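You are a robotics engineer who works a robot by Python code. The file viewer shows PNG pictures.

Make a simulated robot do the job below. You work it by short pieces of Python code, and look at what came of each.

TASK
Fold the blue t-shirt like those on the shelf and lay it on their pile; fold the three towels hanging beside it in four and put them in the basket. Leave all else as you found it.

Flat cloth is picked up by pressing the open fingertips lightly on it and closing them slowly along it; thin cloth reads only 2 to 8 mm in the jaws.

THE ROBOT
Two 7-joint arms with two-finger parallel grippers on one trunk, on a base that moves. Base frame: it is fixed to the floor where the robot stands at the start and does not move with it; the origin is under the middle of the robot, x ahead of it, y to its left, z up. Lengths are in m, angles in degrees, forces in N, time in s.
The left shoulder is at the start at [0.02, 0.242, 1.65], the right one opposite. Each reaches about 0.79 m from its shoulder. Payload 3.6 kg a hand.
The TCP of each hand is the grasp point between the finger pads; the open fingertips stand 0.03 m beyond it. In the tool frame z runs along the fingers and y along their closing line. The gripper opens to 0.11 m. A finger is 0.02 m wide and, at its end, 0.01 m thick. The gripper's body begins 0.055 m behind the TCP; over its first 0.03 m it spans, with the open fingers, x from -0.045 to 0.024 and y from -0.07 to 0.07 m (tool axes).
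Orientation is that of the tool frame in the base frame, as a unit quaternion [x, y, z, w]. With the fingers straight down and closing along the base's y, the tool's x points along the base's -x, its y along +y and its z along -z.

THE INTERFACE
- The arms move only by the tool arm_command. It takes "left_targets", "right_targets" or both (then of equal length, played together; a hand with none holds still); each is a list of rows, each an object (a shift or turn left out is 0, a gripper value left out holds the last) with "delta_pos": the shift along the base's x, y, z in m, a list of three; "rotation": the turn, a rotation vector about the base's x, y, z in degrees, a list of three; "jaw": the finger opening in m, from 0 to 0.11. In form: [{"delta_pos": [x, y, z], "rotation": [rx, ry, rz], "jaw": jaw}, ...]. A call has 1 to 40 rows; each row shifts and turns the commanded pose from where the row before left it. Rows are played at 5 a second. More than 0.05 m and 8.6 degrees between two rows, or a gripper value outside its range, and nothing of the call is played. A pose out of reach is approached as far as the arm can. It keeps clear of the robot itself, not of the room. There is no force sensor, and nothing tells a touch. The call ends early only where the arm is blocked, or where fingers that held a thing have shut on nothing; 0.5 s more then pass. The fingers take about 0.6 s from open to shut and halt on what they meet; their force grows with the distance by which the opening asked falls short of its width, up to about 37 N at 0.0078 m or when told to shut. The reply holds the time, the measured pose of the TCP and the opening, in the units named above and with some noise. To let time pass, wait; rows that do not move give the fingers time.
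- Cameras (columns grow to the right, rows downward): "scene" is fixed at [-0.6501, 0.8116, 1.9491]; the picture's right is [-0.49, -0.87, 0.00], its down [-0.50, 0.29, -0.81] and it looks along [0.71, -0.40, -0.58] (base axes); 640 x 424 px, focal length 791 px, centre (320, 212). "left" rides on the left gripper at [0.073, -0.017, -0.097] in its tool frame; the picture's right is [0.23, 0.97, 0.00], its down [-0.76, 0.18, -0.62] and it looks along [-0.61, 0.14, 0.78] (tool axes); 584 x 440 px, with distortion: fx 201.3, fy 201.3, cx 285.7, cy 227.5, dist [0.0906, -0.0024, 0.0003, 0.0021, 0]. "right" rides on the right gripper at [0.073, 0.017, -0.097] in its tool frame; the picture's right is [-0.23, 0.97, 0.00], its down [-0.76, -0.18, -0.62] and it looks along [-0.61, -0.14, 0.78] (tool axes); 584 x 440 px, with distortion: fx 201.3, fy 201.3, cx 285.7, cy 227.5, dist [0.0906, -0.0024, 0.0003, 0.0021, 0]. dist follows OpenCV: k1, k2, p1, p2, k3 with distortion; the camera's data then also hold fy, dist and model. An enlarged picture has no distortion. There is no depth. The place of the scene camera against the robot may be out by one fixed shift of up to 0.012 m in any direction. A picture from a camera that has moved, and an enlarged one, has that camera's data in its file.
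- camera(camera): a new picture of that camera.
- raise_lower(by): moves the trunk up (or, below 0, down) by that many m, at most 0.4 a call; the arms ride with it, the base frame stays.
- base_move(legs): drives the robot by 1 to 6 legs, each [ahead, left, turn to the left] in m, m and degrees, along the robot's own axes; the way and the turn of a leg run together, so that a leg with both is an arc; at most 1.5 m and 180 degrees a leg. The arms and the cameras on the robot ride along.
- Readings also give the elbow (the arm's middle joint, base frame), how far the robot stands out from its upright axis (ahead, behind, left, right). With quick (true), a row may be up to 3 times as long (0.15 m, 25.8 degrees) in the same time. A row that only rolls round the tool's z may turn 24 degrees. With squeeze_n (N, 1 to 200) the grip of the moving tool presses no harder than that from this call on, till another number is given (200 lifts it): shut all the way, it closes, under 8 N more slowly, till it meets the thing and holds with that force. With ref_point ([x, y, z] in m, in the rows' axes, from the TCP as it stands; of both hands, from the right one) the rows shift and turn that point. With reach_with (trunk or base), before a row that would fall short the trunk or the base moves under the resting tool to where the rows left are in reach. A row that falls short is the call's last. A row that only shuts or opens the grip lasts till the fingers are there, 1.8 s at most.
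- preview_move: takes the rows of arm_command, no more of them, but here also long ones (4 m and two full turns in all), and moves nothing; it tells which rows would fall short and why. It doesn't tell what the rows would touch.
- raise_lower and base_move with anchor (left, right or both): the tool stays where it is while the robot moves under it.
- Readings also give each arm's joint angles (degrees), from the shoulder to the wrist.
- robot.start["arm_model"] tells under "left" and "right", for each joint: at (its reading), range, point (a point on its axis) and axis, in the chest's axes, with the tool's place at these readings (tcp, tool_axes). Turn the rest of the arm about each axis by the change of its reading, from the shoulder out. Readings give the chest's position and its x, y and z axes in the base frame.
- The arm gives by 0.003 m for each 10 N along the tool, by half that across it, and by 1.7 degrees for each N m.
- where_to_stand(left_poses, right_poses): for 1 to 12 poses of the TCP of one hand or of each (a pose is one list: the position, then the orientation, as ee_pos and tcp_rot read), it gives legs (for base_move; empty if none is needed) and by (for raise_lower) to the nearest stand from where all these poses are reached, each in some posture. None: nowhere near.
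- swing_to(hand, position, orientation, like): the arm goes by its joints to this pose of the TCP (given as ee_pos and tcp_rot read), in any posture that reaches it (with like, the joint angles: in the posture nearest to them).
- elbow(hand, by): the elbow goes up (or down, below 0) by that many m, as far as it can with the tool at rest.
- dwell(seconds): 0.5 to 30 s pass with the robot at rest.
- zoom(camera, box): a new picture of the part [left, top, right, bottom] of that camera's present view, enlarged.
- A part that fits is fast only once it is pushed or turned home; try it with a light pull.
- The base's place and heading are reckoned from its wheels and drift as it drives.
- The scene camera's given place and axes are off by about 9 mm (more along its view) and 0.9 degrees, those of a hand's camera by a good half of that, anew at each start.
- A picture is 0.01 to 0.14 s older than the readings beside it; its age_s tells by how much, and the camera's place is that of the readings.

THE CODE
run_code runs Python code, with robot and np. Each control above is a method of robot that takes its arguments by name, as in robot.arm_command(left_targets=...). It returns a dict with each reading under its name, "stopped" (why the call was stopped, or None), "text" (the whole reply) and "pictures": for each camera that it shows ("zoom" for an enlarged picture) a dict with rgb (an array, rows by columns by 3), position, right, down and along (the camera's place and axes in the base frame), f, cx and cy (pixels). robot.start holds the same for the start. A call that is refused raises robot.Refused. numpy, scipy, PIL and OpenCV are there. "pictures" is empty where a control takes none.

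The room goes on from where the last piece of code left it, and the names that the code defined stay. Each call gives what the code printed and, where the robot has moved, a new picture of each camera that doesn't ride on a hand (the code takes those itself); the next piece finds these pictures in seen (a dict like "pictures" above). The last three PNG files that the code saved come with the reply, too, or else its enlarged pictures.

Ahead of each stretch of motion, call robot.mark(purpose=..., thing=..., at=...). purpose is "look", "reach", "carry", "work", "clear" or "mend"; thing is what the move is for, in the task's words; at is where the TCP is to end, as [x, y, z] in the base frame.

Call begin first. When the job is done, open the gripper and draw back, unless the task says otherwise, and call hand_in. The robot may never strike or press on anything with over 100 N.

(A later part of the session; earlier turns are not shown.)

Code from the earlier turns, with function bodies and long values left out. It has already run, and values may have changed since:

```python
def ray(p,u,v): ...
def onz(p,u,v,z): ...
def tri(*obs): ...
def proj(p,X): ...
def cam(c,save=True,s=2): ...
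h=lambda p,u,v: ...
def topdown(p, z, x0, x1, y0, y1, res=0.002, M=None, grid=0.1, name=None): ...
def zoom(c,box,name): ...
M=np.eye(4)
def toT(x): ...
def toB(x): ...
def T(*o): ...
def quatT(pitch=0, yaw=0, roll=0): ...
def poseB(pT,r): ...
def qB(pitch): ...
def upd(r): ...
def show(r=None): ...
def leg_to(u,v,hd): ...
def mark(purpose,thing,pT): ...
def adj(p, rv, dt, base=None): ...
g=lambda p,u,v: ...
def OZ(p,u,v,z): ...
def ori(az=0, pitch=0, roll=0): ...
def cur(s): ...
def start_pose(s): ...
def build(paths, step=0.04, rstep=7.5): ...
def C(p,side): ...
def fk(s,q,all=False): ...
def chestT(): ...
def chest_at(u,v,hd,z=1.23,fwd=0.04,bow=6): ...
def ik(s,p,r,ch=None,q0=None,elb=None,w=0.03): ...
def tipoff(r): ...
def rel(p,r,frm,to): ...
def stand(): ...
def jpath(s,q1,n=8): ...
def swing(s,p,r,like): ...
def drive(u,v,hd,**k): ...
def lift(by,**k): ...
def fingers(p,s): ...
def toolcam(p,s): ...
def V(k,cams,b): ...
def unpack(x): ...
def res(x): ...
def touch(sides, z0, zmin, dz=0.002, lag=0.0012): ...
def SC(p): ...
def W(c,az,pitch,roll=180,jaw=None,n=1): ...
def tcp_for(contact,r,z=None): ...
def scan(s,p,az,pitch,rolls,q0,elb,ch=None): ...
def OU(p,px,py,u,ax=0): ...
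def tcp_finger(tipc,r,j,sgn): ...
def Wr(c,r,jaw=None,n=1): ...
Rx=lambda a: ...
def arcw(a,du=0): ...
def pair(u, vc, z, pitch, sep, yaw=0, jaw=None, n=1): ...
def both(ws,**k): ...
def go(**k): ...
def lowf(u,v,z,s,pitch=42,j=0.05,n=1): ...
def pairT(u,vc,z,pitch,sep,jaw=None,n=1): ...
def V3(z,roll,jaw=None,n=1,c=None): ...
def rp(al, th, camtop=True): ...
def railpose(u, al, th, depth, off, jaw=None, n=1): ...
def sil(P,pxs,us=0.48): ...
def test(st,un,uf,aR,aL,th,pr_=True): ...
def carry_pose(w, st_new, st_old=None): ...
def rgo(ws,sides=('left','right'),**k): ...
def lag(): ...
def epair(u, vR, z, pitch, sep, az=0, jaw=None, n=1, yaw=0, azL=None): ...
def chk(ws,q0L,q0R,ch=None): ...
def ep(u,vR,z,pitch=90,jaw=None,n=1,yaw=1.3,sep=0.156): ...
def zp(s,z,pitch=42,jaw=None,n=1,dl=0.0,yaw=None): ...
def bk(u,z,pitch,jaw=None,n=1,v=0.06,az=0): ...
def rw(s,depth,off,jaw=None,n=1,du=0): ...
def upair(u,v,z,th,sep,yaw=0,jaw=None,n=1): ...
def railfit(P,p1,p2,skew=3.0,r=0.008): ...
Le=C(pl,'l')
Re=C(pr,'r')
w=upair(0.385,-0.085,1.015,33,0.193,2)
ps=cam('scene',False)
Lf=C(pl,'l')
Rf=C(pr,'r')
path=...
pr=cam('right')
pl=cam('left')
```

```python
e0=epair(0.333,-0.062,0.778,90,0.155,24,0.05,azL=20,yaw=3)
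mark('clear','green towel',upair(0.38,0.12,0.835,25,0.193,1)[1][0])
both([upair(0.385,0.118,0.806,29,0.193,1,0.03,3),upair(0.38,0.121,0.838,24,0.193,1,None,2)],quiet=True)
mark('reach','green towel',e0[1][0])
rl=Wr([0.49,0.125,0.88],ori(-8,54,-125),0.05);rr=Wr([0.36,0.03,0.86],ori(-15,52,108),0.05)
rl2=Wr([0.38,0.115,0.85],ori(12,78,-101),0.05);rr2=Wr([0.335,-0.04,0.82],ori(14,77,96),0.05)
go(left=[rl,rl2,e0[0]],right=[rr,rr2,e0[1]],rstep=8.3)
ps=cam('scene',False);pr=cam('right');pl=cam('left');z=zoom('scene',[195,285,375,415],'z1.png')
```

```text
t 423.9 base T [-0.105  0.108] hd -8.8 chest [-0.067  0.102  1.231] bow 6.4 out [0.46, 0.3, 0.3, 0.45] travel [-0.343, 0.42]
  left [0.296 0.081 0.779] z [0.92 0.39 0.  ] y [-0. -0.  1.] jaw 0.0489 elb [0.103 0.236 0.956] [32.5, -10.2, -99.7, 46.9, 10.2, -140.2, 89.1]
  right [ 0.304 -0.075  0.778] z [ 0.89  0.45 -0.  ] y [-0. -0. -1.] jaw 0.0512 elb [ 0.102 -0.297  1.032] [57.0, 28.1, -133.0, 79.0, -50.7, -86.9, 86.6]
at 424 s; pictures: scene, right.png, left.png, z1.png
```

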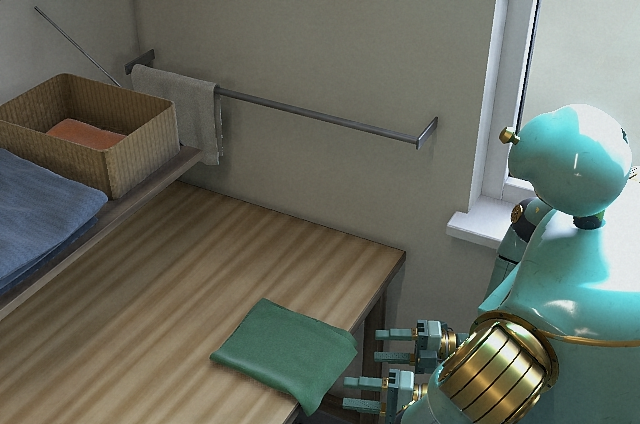

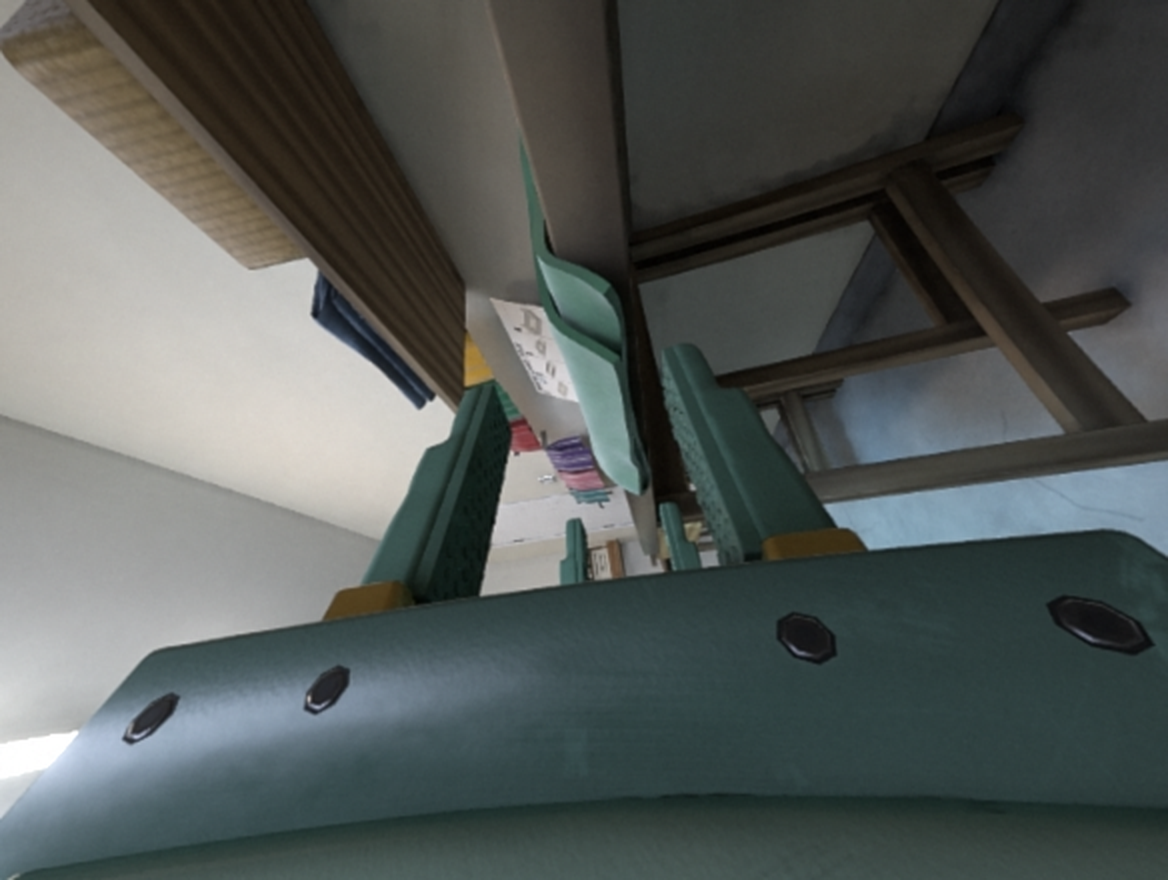

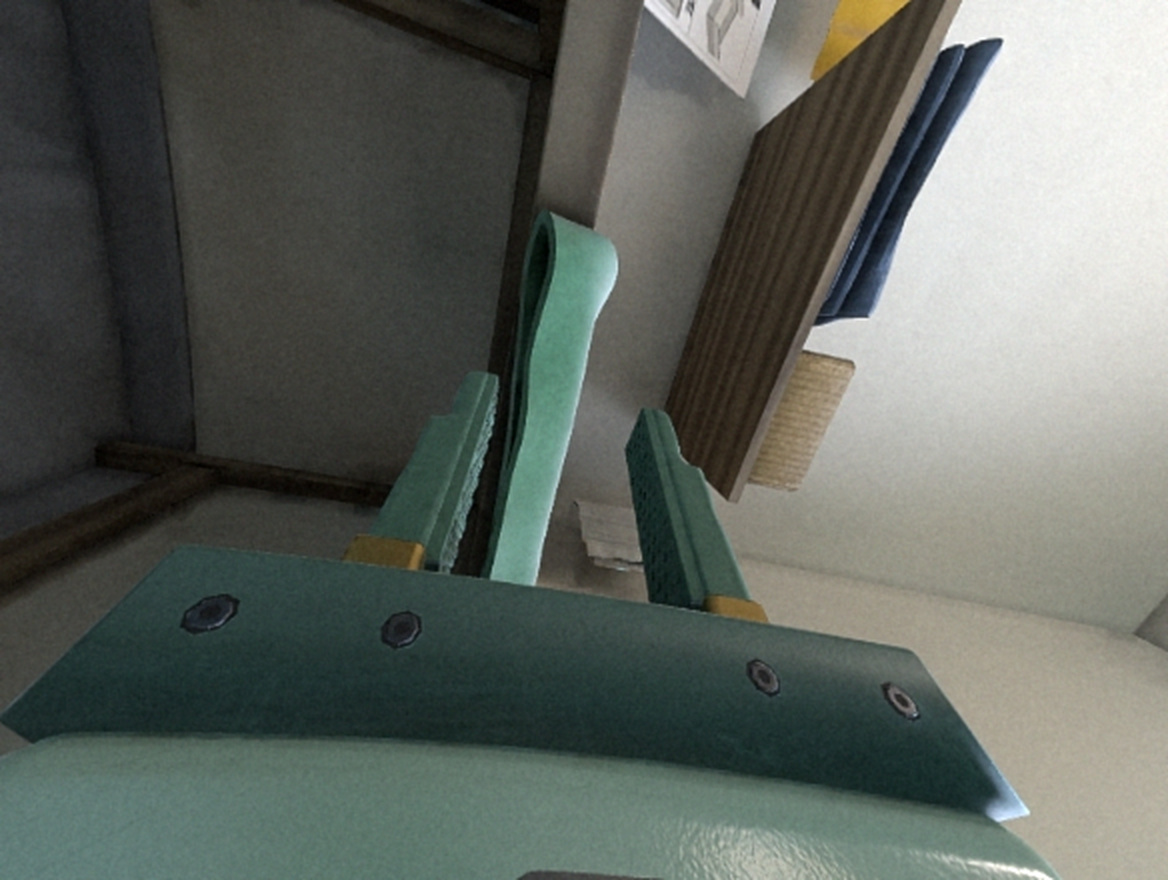

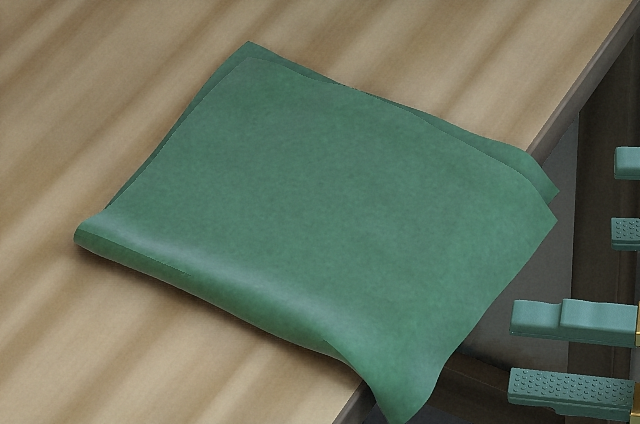

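```python
R5=C(pr,'r');L5=C(pl,'l');Z5=SC(z)
print('top hem corner',T(h(R5,620,360),(Z5,557,220)),'low hem corner',T(h(R5,608,290),(Z5,559,193)))
print('C corner',T(h(R5,642,492),h(L5,545,213)))
print('face',[OZ(*h(R5,*px),0.755) for px in [(617,20),(628,200)]],[OZ(*h(L5,*px),0.755) for px in [(567,10),(540,190)]])
print('left edge pts',[OU(*h(L5,*px),0.358) for px in [(523,280),(512,400),(500,490),(487,575)]])
im=topdown(Z5,0.787,0.3,0.68,-0.15,0.25,res=0.0006,M=M,grid=0.05,name='z2.png')
```

```text
top hem corner (array([ 0.354, -0.044,  0.764]), [0.0012, 0.0012]) low hem corner (array([ 0.364, -0.068,  0.764]), [0.0022, 0.0022])
C corner (array([0.37 , 0.163, 0.76 ]), [0.0022, 0.0022])
face [array([ 0.387, -0.122,  0.755]), array([ 0.385, -0.083,  0.755])] [array([0.344, 0.208, 0.755]), array([0.355, 0.166, 0.755])]
left edge pts [array([0.358 , 0.1358, 0.7541]), array([0.358 , 0.0881, 0.7581]), array([0.358 , 0.046 , 0.7602]), array([0.358 , 0.0016, 0.7618])]
at 424 s; pictures: z2.png
```

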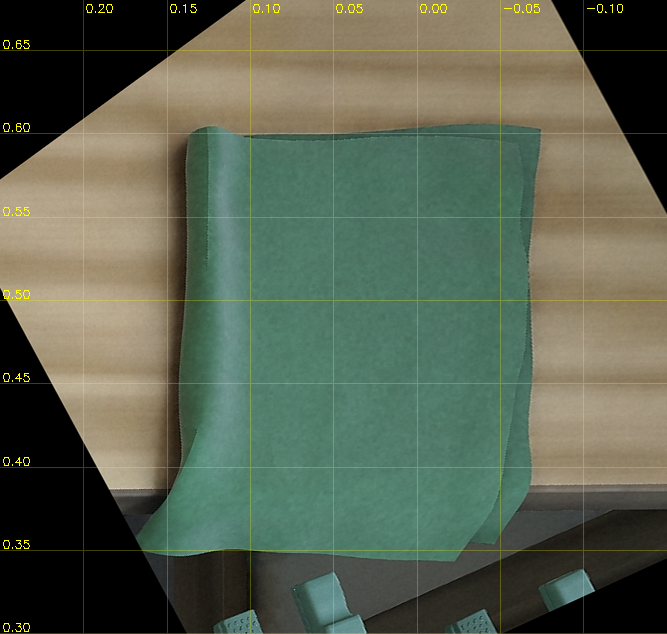

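```python
SEP=0.146
def ep(u,vR,z,pitch=90,jaw=None,n=1,yaw=3.0,sep=None): return epair(u,vR,z,pitch,SEP if sep is None else sep,24,jaw,n,yaw,azL=20)
mark('reach','green towel',ep(0.379,-0.021,0.787)[1][0])
both([ep(0.35,-0.036,0.772,jaw=0.064,n=2),ep(0.3835,-0.02,0.772,n=3),ep(0.3805,-0.021,0.786,jaw=0.02,n=4),ep(0.379,-0.021,0.787,jaw=0.0,n=2)],quiet=True);lag()
pr=cam('right');pl=cam('left')
```

```text
{'left': ([-0.0008, 0.0007, 0.0009], 0.0049), 'right': ([-0.0024, 0.0003, 0.0005], 0.0049)}
at 428 s; pictures: scene, right.png, left.png
```

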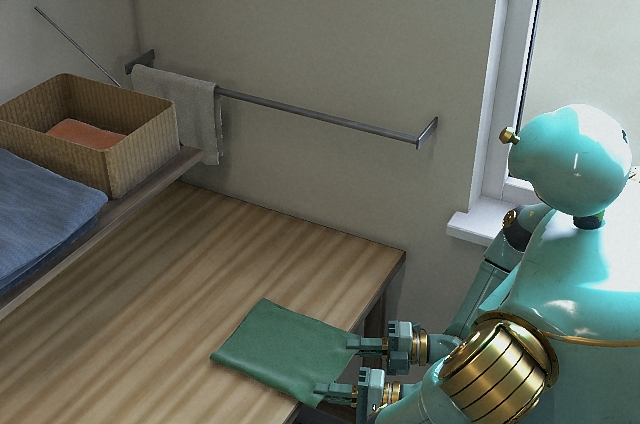

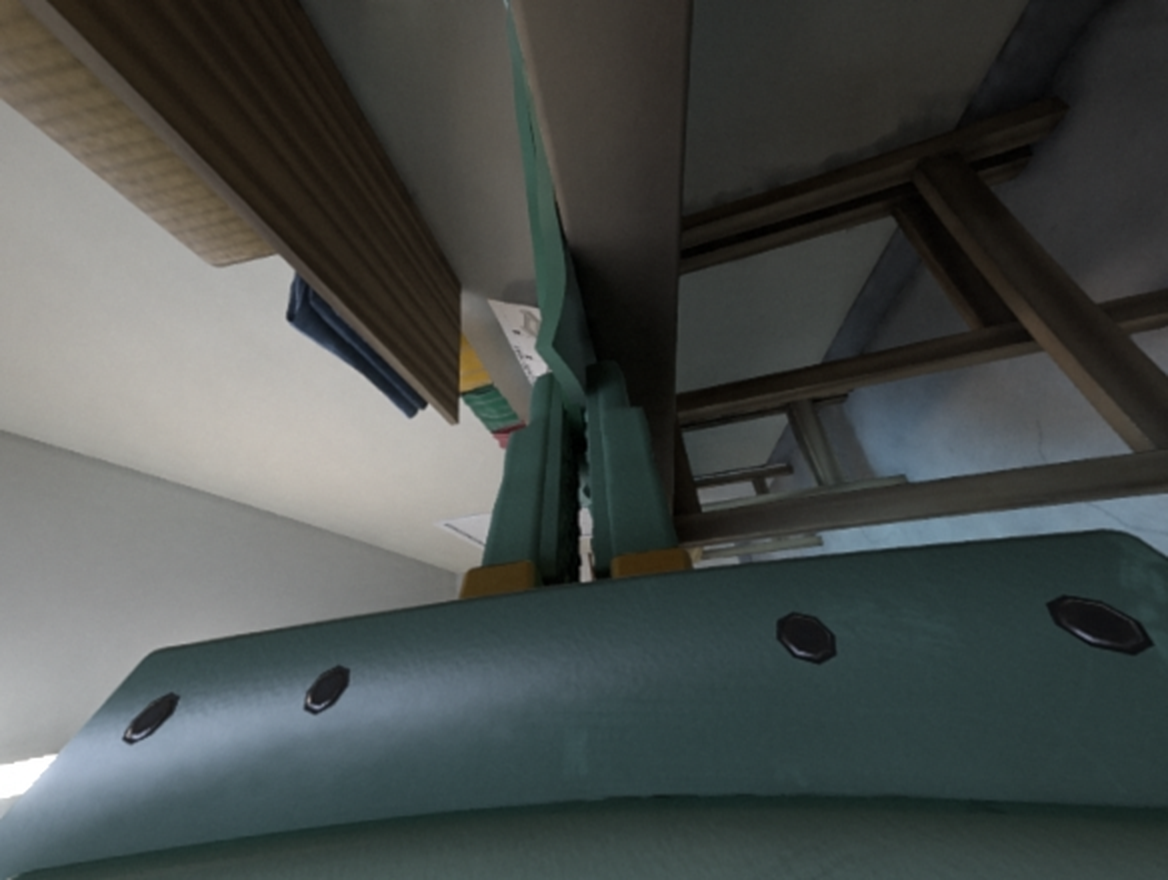

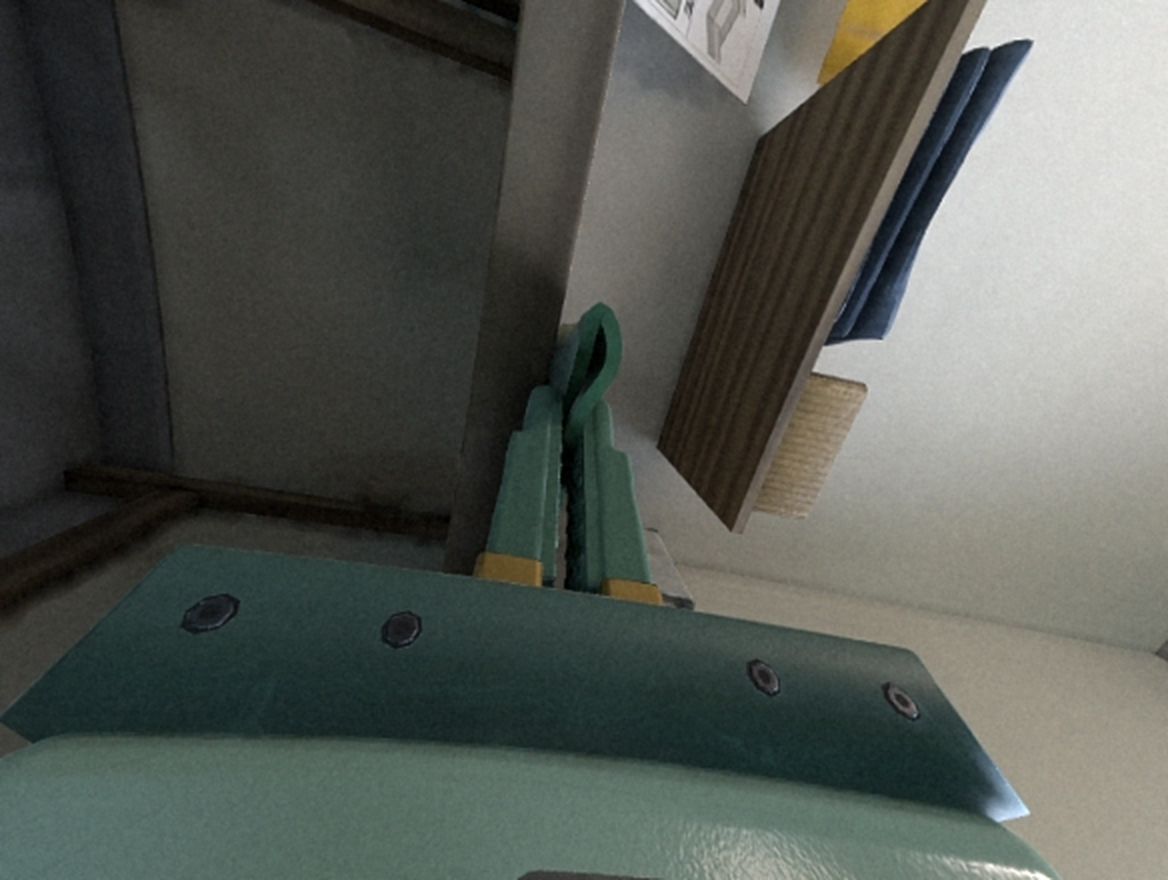

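```python
ZB=np.array([0.389,0.012]);ZY=-85
path=[ep(0.39,-0.018,0.85,80,yaw=-2),ep(0.395,0.0,0.96,55,yaw=-36),zp(-0.03,1.028,32)]
land=[zp(-0.024,1.0,32,n=3),zp(0.02,0.96,33,n=3),zp(0.07,0.915,38,n=3),zp(0.095,0.892,42,n=2)]
both(path+land,preview=True)
mark('work','green towel',land[-1][1][0])
both(path,quiet=True)
pl=cam('left');L6=C(pl,'l');pr=cam('right')
```

```text
27 rows; every row is in reach
at 433 s; pictures: scene, left.png, right.png
```

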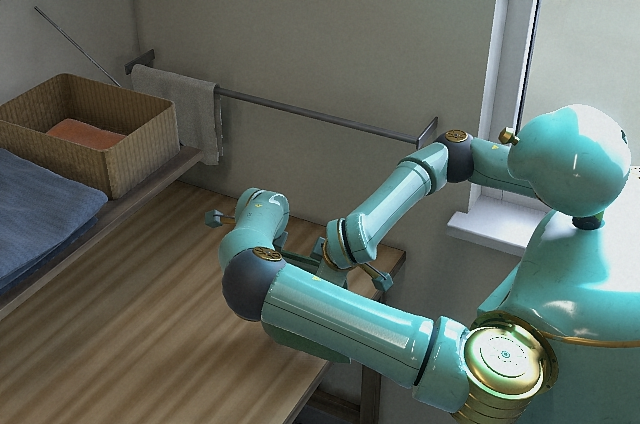

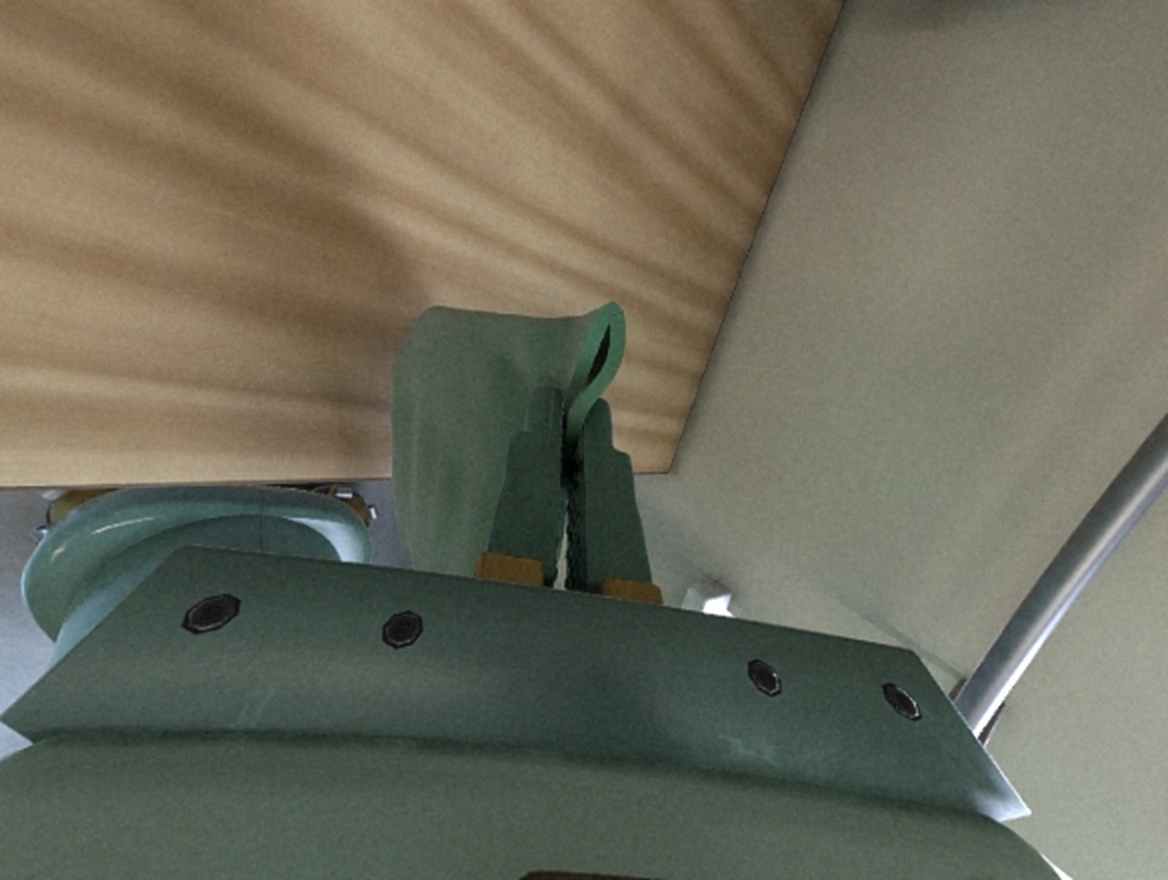

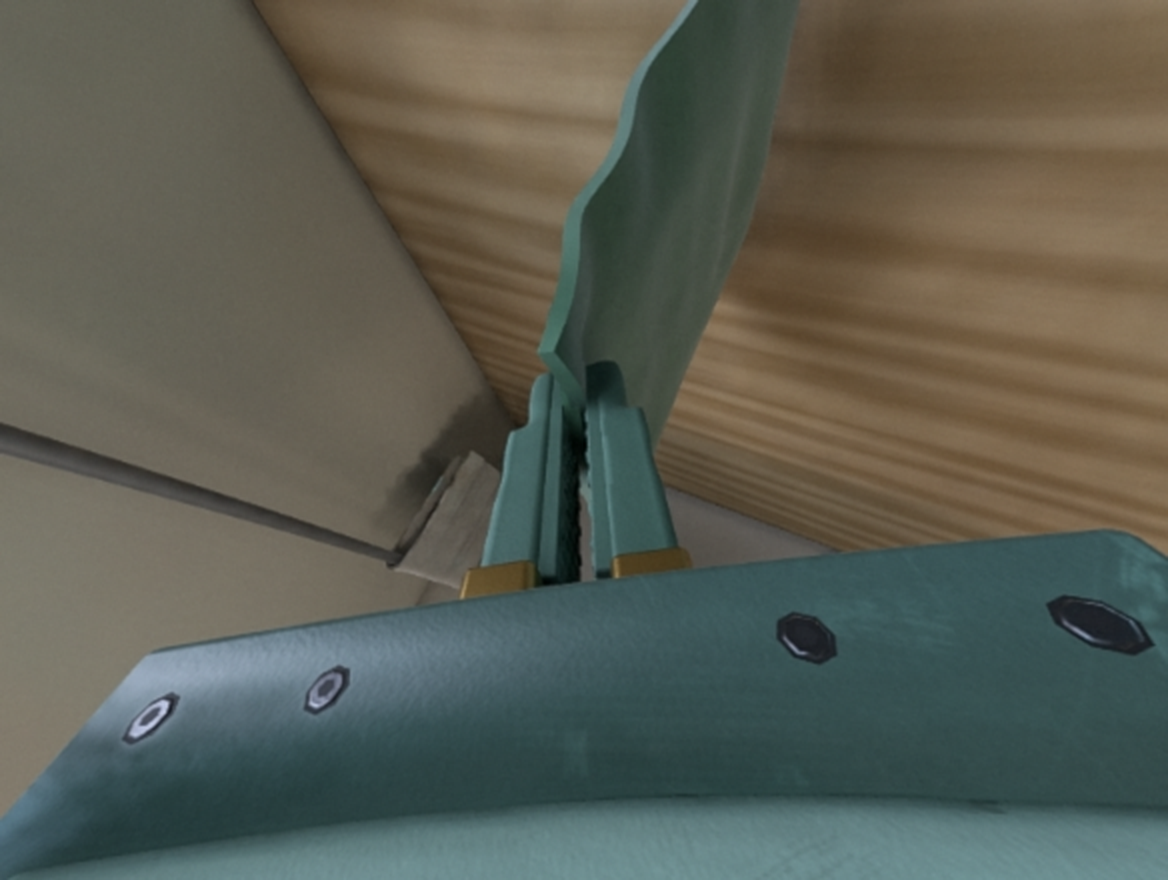

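```python
print([OZ(*h(L6,*px),zz) for px in [(435,307),(393,450),(411,565)] for zz in (0.795,0.81)])
z=zoom('scene',[245,300,375,385],'z1.png');Z6=SC(z)
```

```text
[array([0.547, 0.024, 0.795]), array([0.547, 0.029, 0.81 ]), array([0.423, 0.035, 0.795]), array([0.429, 0.04 , 0.81 ]), array([ 0.303, -0.003,  0.795]), array([0.314, 0.004, 0.81 ])]
at 435 s; pictures: z1.png
```

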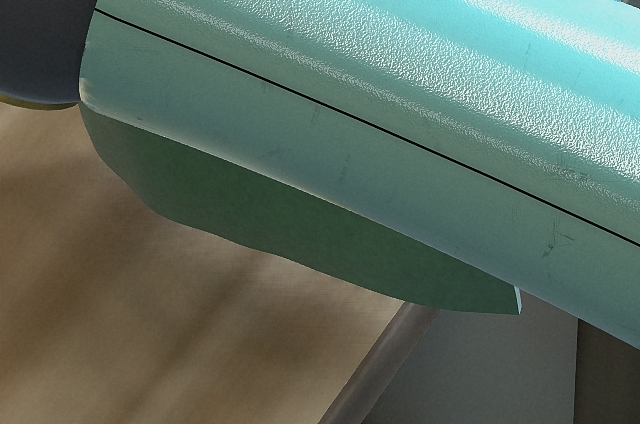

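```python
print(OZ(Z6,520,314,0.795),OZ(Z6,520,314,0.805),OZ(Z6,165,217,0.795))
ZB=np.array([0.409,0.014])
land=[zp(-0.028,1.012,33,n=2),zp(-0.02,0.997,33,n=1),zp(0.02,0.96,35,n=3),zp(0.068,0.917,40,n=3),zp(0.09,0.897,44,n=2)]
both(land)
ps=cam('scene',False);pr=cam('right');pl=cam('left');z=zoom('scene',[225,250,385,380],'z1.png')
```

```text
[0.34  0.018 0.795] [0.336 0.027 0.805] [0.494 0.039 0.795]
t 437.7 base T [-0.105  0.108] hd -8.8 chest [-0.066  0.101  1.229] bow 6.5 out [0.7, 0.3, 0.3, 0.32] travel [-0.343, 0.42]
  left [ 0.548 -0.045  0.918] z [ 0.4  -0.62 -0.68] y [ 0.06 -0.72  0.69] jaw 0.0049 elb [0.284 0.271 1.144] [82.2, 1.1, -103.5, 43.4, 105.1, -26.8, -113.9]
  right [ 0.404 -0.058  0.919] z [ 0.46 -0.59 -0.66] y [-0.06  0.72 -0.69] jaw 0.0049 elb [ 0.212 -0.199  1.138] [81.3, 7.7, -104.8, 85.7, 83.2, -128.7, 106.9]
at 438 s; pictures: scene, right.png, left.png, z1.png
```

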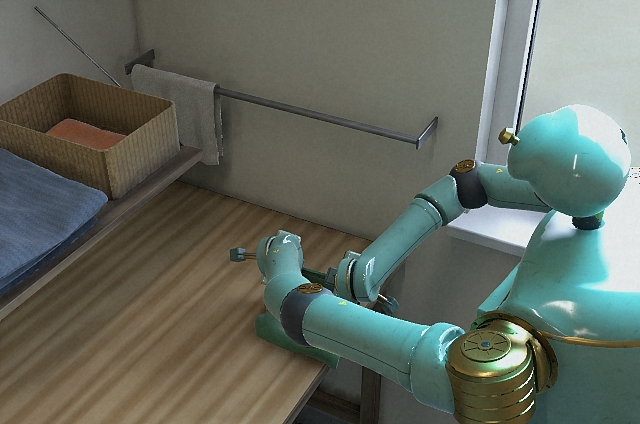

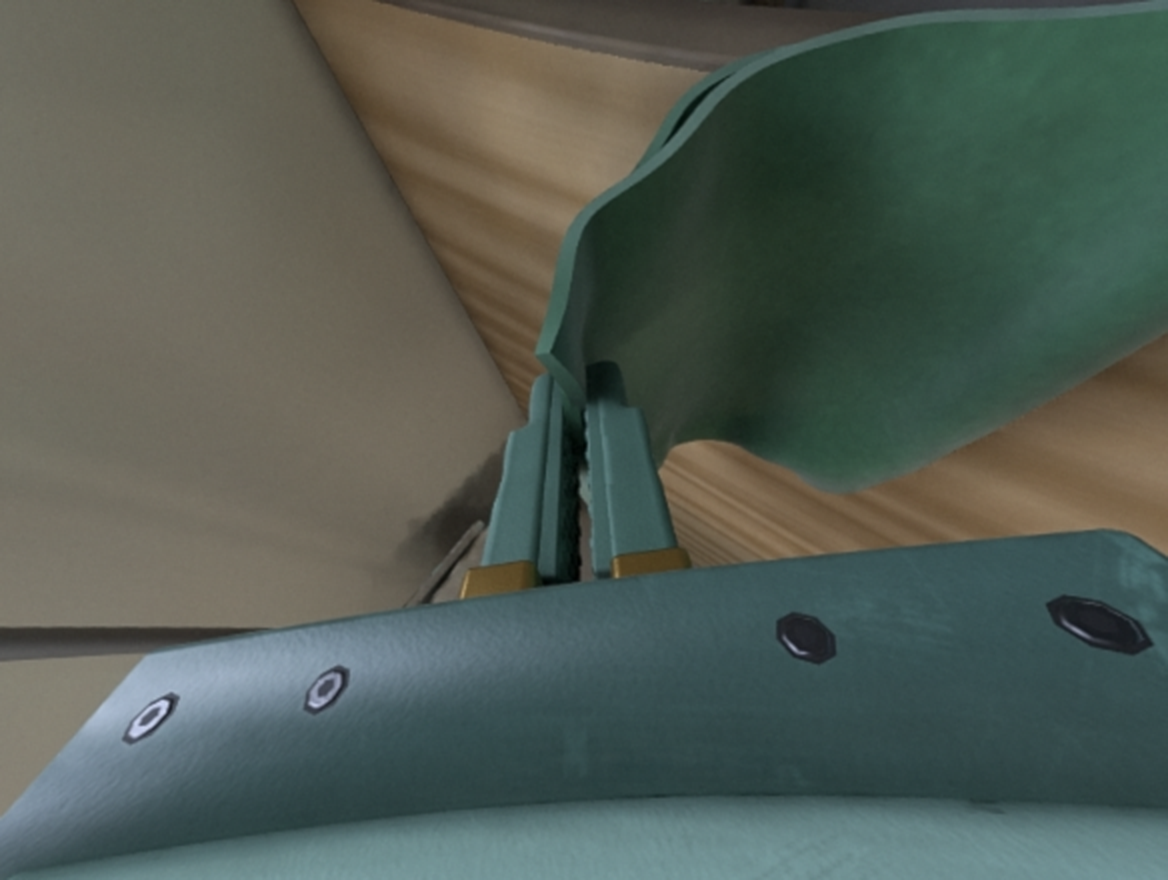

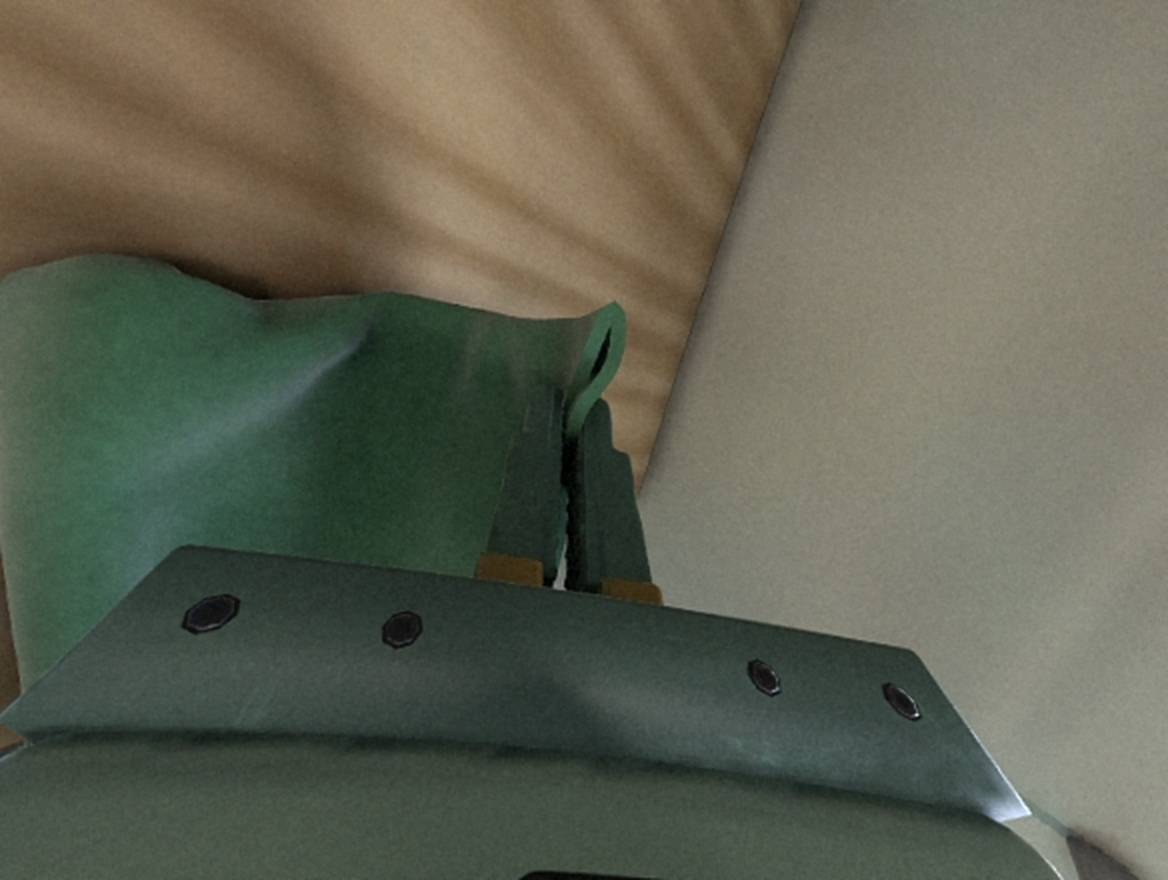

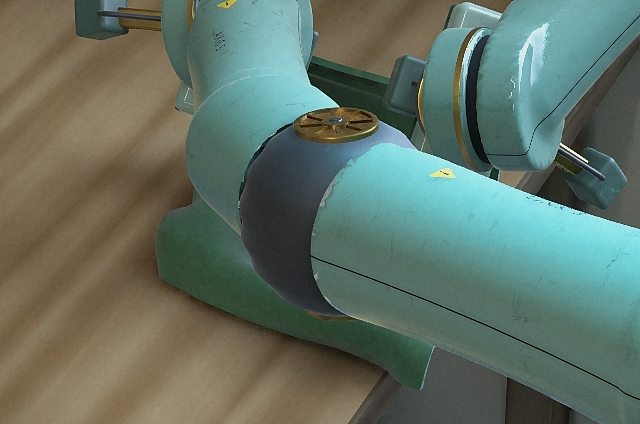

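```python
R7=C(pr,'r');L7=C(pl,'l');Z7=SC(z)
print('scene edge',[OZ(Z7,*px,0.784) for px in [(160,276),(230,313),(300,338),(385,371)]],'near corner',[OZ(Z7,421,389,zz) for zz in (0.77,0.78)])
print('hump',T(h(R7,835,491),(Z7,160,225)),T(h(L7,100,255),(Z7,165,215)),T(h(L7,100,255),h(R7,820,489)))
print('R sil',[OZ(*h(R7,*px),0.80) for px in [(850,490),(1000,425),(1166,332)]])
print('L C edge',[OZ(*h(L7,*px),0.80) for px in [(100,255),(255,299),(385,293)]])
za=zoom('scene',[250,305,310,355],'z2.png')
```

```text
scene edge [array([0.556, 0.03 , 0.784]), array([0.499, 0.037, 0.784]), array([0.449, 0.035, 0.784]), array([0.389, 0.035, 0.784])] near corner [array([0.368, 0.026, 0.77 ]), array([0.364, 0.034, 0.78 ])]
hump (array([0.558, 0.022, 0.815]), [0.004, 0.004]) (array([0.561, 0.03 , 0.831]), [0.0102, 0.0102]) (array([0.569, 0.027, 0.808]), [0.0076, 0.0076])
R sil [array([0.57 , 0.033, 0.8  ]), array([0.476, 0.042, 0.8  ]), array([0.425, 0.041, 0.8  ])]
L C edge [array([0.567, 0.034, 0.8  ]), array([0.566, 0.001, 0.8  ]), array([ 0.582, -0.041,  0.8  ])]
at 438 s; pictures: z2.png
```

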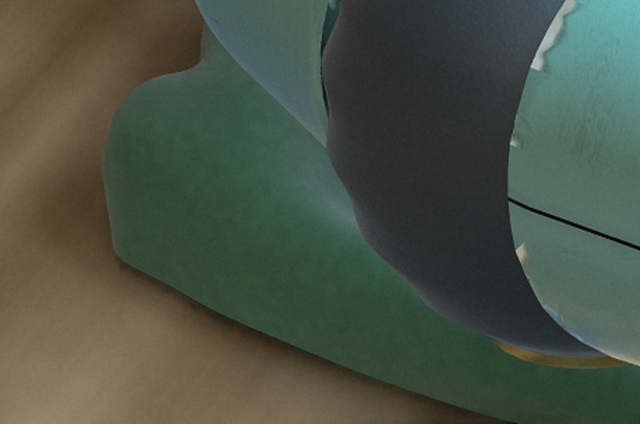

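```python
both([zp(0.112,0.915,47,n=3)])
pr=cam('right');pl=cam('left');z=zoom('scene',[225,250,385,380],'z1.png')
```

```text
t 439.1 base T [-0.105  0.108] hd -8.8 chest [-0.066  0.102  1.229] bow 6.5 out [0.7, 0.3, 0.3, 0.33] travel [-0.343, 0.42]
  left [ 0.55  -0.065  0.935] z [ 0.4  -0.66 -0.64] y [ 0.05 -0.68  0.73] jaw 0.0049 elb [0.279 0.257 1.142] [81.3, -1.5, -98.5, 39.4, 107.9, -27.8, -118.9]
  right [ 0.405 -0.078  0.936] z [ 0.47 -0.63 -0.62] y [-0.05  0.69 -0.73] jaw 0.0049 elb [ 0.212 -0.212  1.149] [83.4, 10.0, -105.6, 88.4, 85.5, -132.6, 108.6]
at 440 s; pictures: scene, right.png, left.png, z1.png
```

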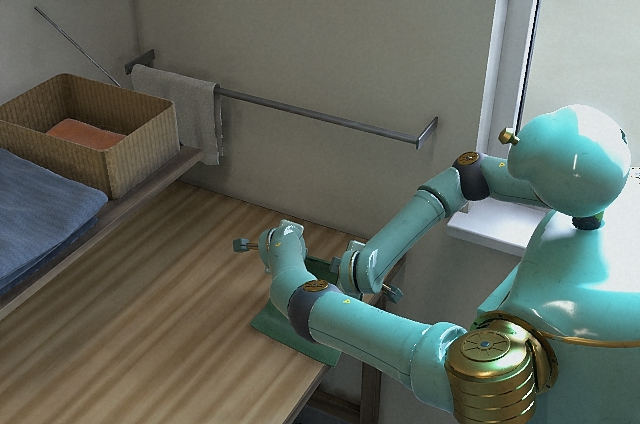

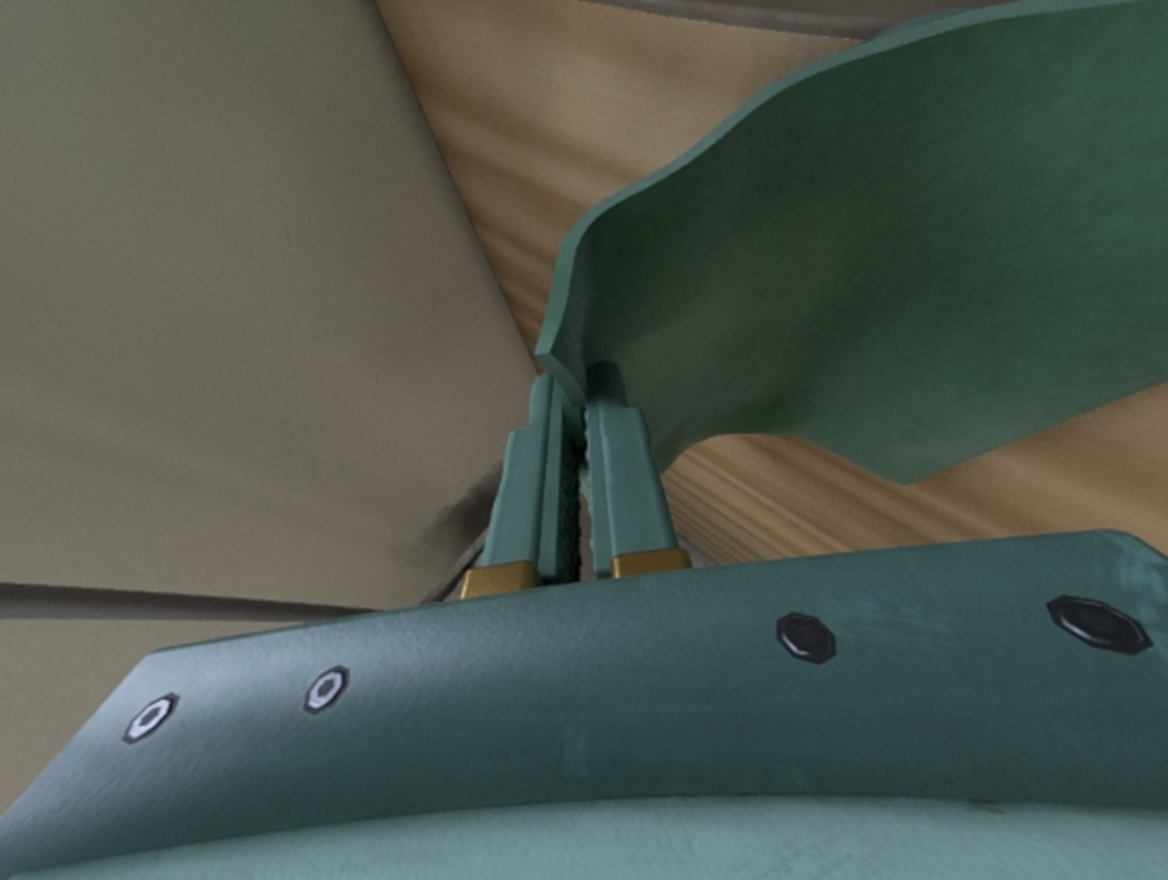

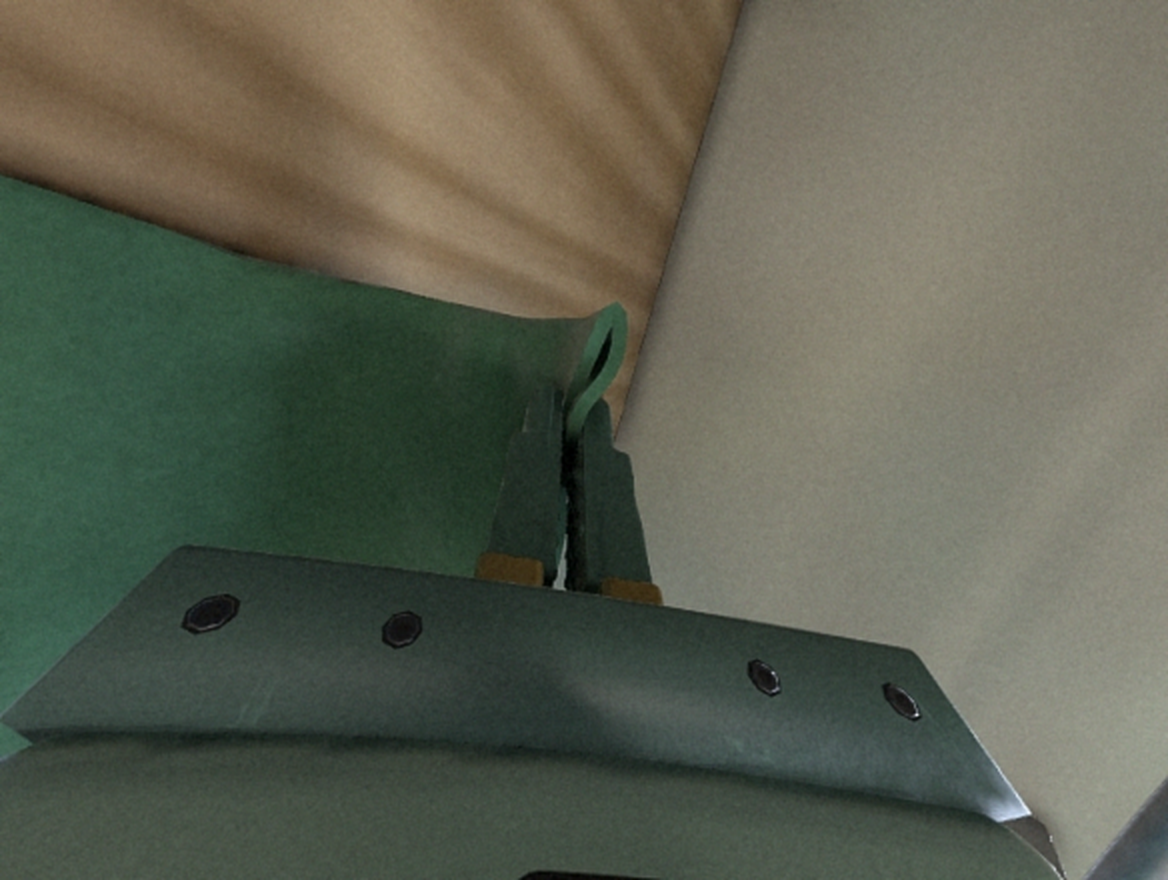

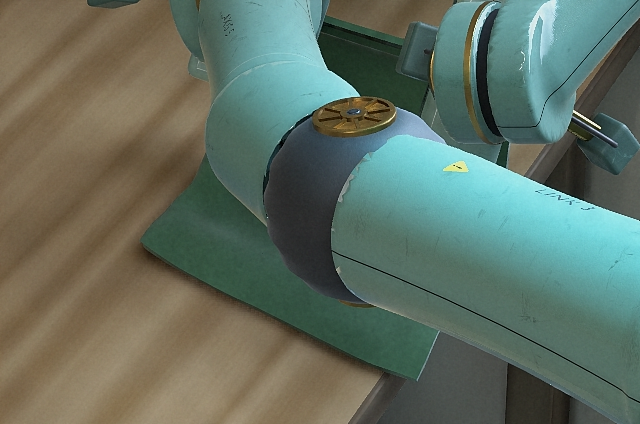

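```python
R8=C(pr,'r');L8=C(pl,'l');Z8=SC(z)
print('scene edge',[OZ(Z8,*px,0.786) for px in [(141,242),(230,295),(300,331),(385,369)]],'near corner',[OZ(Z8,417,379,zz) for zz in (0.775,0.785)])
print('R far corner',[OZ(*h(R8,905,485),zz) for zz in (0.79,0.80)],T(h(R8,905,485),(Z8,141,242)),'edge',[OZ(*h(R8,*px),0.788) for px in [(1030,435),(1166,381)]])
print('L C edge',[OZ(*h(L8,*px),0.797) for px in [(2,175),(240,254)]])
for s,P,px in (('left',L8,(616,302)),('right',R8,(542,352))):
    p,r=cur(s);Q=r.as_matrix();o,d=ray(*h(P,*px));o=toT(o);d=toT(d)
    print(s,[ (Q.T@(o+d*t/np.linalg.norm(d)-p)).round(3) for t in (0.09,0.10,0.11,0.12,0.13)])
```

```text
scene edge [array([0.582, 0.011, 0.786]), array([0.506, 0.025, 0.786]), array([0.451, 0.032, 0.786]), array([0.389, 0.035, 0.786])] near corner [array([0.372, 0.024, 0.775]), array([0.368, 0.032, 0.785])]
R far corner [array([0.58 , 0.027, 0.79 ]), array([0.564, 0.023, 0.8  ])] (array([0.573, 0.023, 0.797]), [0.0026, 0.0026]) edge [array([0.507, 0.033, 0.788]), array([0.463, 0.036, 0.788])]
L C edge [array([0.582, 0.019, 0.797]), array([ 0.581, -0.027,  0.797])]
left [array([ 0.051, -0.   , -0.007]), array([0.049, 0.001, 0.003]), array([0.046, 0.003, 0.012]), array([0.043, 0.004, 0.022]), array([0.04 , 0.006, 0.031])]
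right [array([ 0.03 , -0.005, -0.003]), array([ 0.027, -0.007,  0.006]), array([ 0.023, -0.008,  0.015]), array([ 0.019, -0.01 ,  0.024]), array([ 0.015, -0.011,  0.033])]
at 440 s; pictures: none, as the robot has not moved
```

```python
ws=[ep(0.411,-0.055,0.885,46,yaw=-87,n=3),ep(0.404,-0.018,0.847,45,yaw=-90,n=3),ep(0.401,0.004,0.822,45,yaw=-91,n=2),ep(0.401,0.01,0.81,45,yaw=-91,n=2)]
mark('work','green towel',ws[-1][1][0])
both(ws);lag()
pr=cam('right');pl=cam('left');z=zoom('scene',[215,270,375,400],'z1.png')
```

```text
t 442.0 base T [-0.105  0.108] hd -8.8 chest [-0.066  0.102  1.23 ] bow 6.4 out [0.68, 0.3, 0.33, 0.31] travel [-0.343, 0.42]
  left [0.535 0.028 0.83 ] z [ 0.33 -0.67 -0.67] y [-0.01 -0.71  0.71] jaw 0.0049 elb [0.262 0.315 1.077] [67.1, 8.7, -86.8, 40.6, 115.5, -29.8, -149.0]
  right [0.389 0.03  0.832] z [ 0.4  -0.65 -0.65] y [ 0.02  0.71 -0.7 ] jaw 0.0049 elb [ 0.184 -0.072  1.081] [68.3, -15.0, -109.0, 52.2, 75.9, -120.7, 105.4]
{'left': ([-0.0025, 0.0006, 0.0003], 0.0049), 'right': ([0.0003, 0.0004, 0.0023], 0.0049)}
at 442 s; pictures: scene, right.png, left.png, z1.png
```

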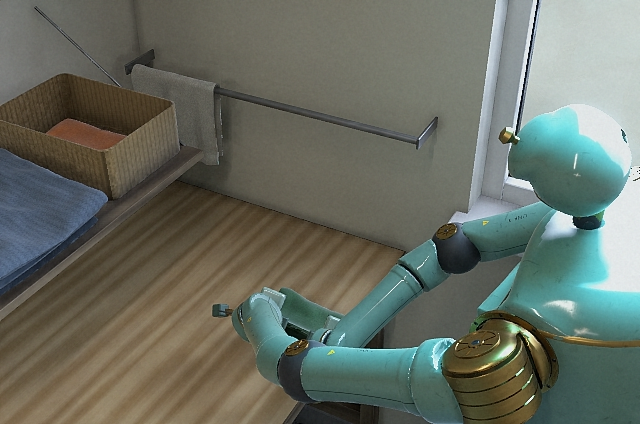

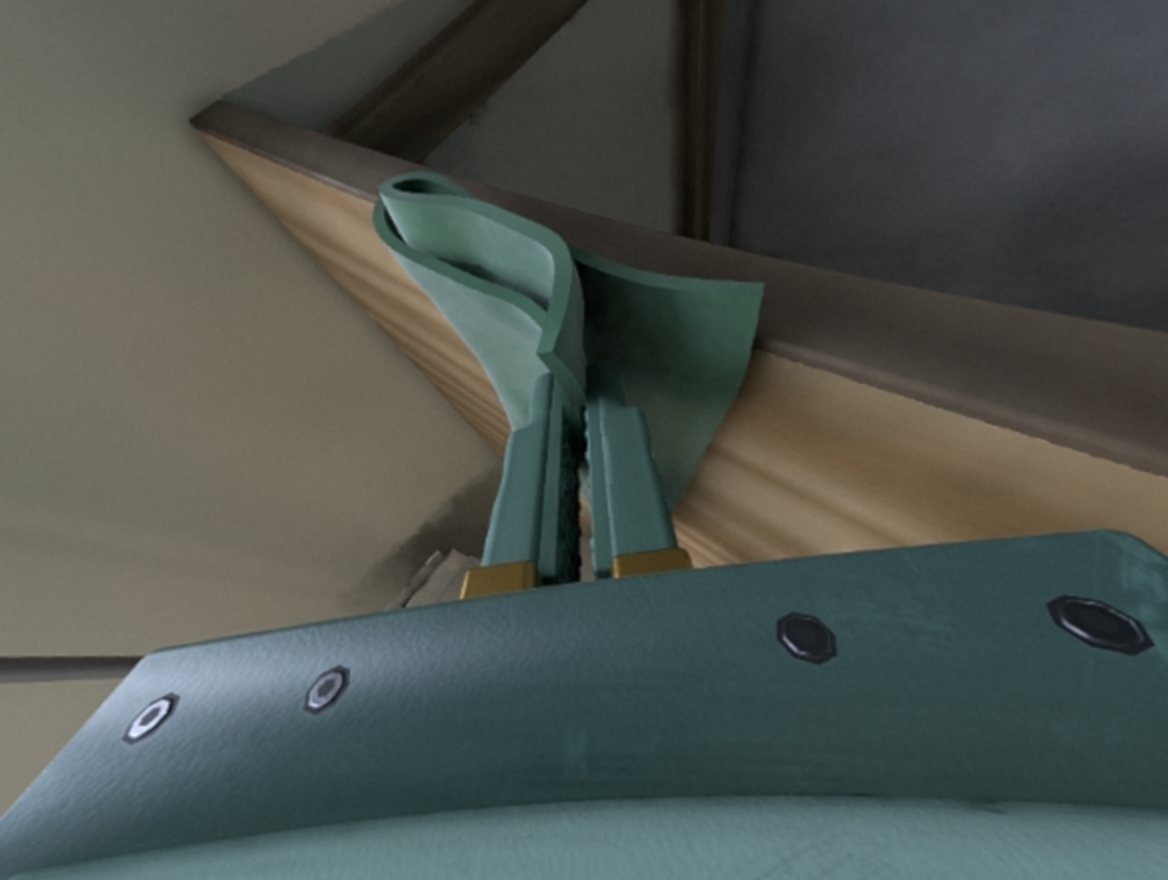

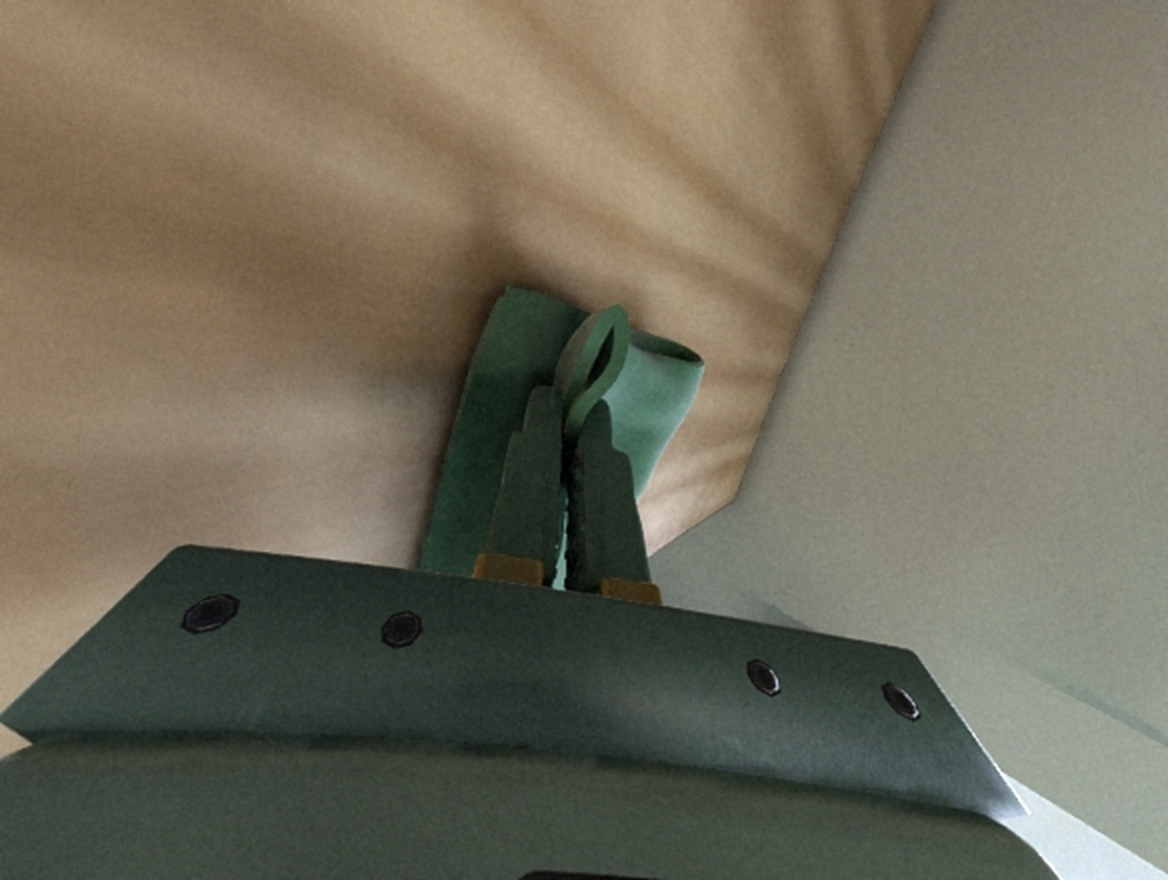

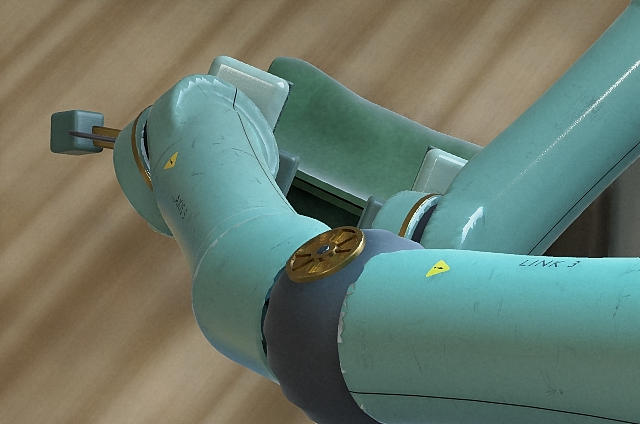

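```python
R9=C(pr,'r');L9=C(pl,'l');Z9=SC(z)
print(toT(R9['position']).round(3))
print('table edge',[OZ(*h(R9,*px),0.782) for px in [(753,347),(1160,471),(372,200)]])
print('lower inner corner',[OZ(*h(R9,763,283),zz) for zz in (0.772,0.778,0.784)],'B',OZ(*h(R9,700,465),0.787))
print('inner A',[OZ(*h(R9,400,180),zz) for zz in (0.785,0.795)],'outer A',[OZ(*h(R9,378,215),zz) for zz in (0.79,0.80)],'outer top hem',[OZ(*h(R9,470,283),zz) for zz in (0.805,0.81)])
print('far B',OZ(*h(L9,507,287),0.797),'far A',OZ(*h(L9,702,362),0.80),'held',[OZ(*h(L9,616,304),zz) for zz in (0.82,0.83)])
za=zoom('right',[170,70,400,240],'z2.png')
```

```text
[0.297 0.075 0.861]
table edge [array([0.392, 0.047, 0.782]), array([0.388, 0.116, 0.782]), array([ 0.397, -0.149,  0.782])]
lower inner corner [array([0.381, 0.042, 0.772]), array([0.375, 0.044, 0.778]), array([0.369, 0.046, 0.784])] B [0.468 0.039 0.787]
inner A [array([ 0.376, -0.1  ,  0.785]), array([ 0.366, -0.077,  0.795])] outer A [array([ 0.394, -0.13 ,  0.79 ]), array([ 0.381, -0.101,  0.8  ])] outer top hem [array([ 0.386, -0.045,  0.805]), array([ 0.378, -0.034,  0.81 ])]
far B [0.58  0.032 0.797] far A [ 0.568 -0.116  0.8  ] held [array([0.583, 0.007, 0.82 ]), array([0.582, 0.021, 0.83 ])]
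at 442 s; pictures: z2.png
```

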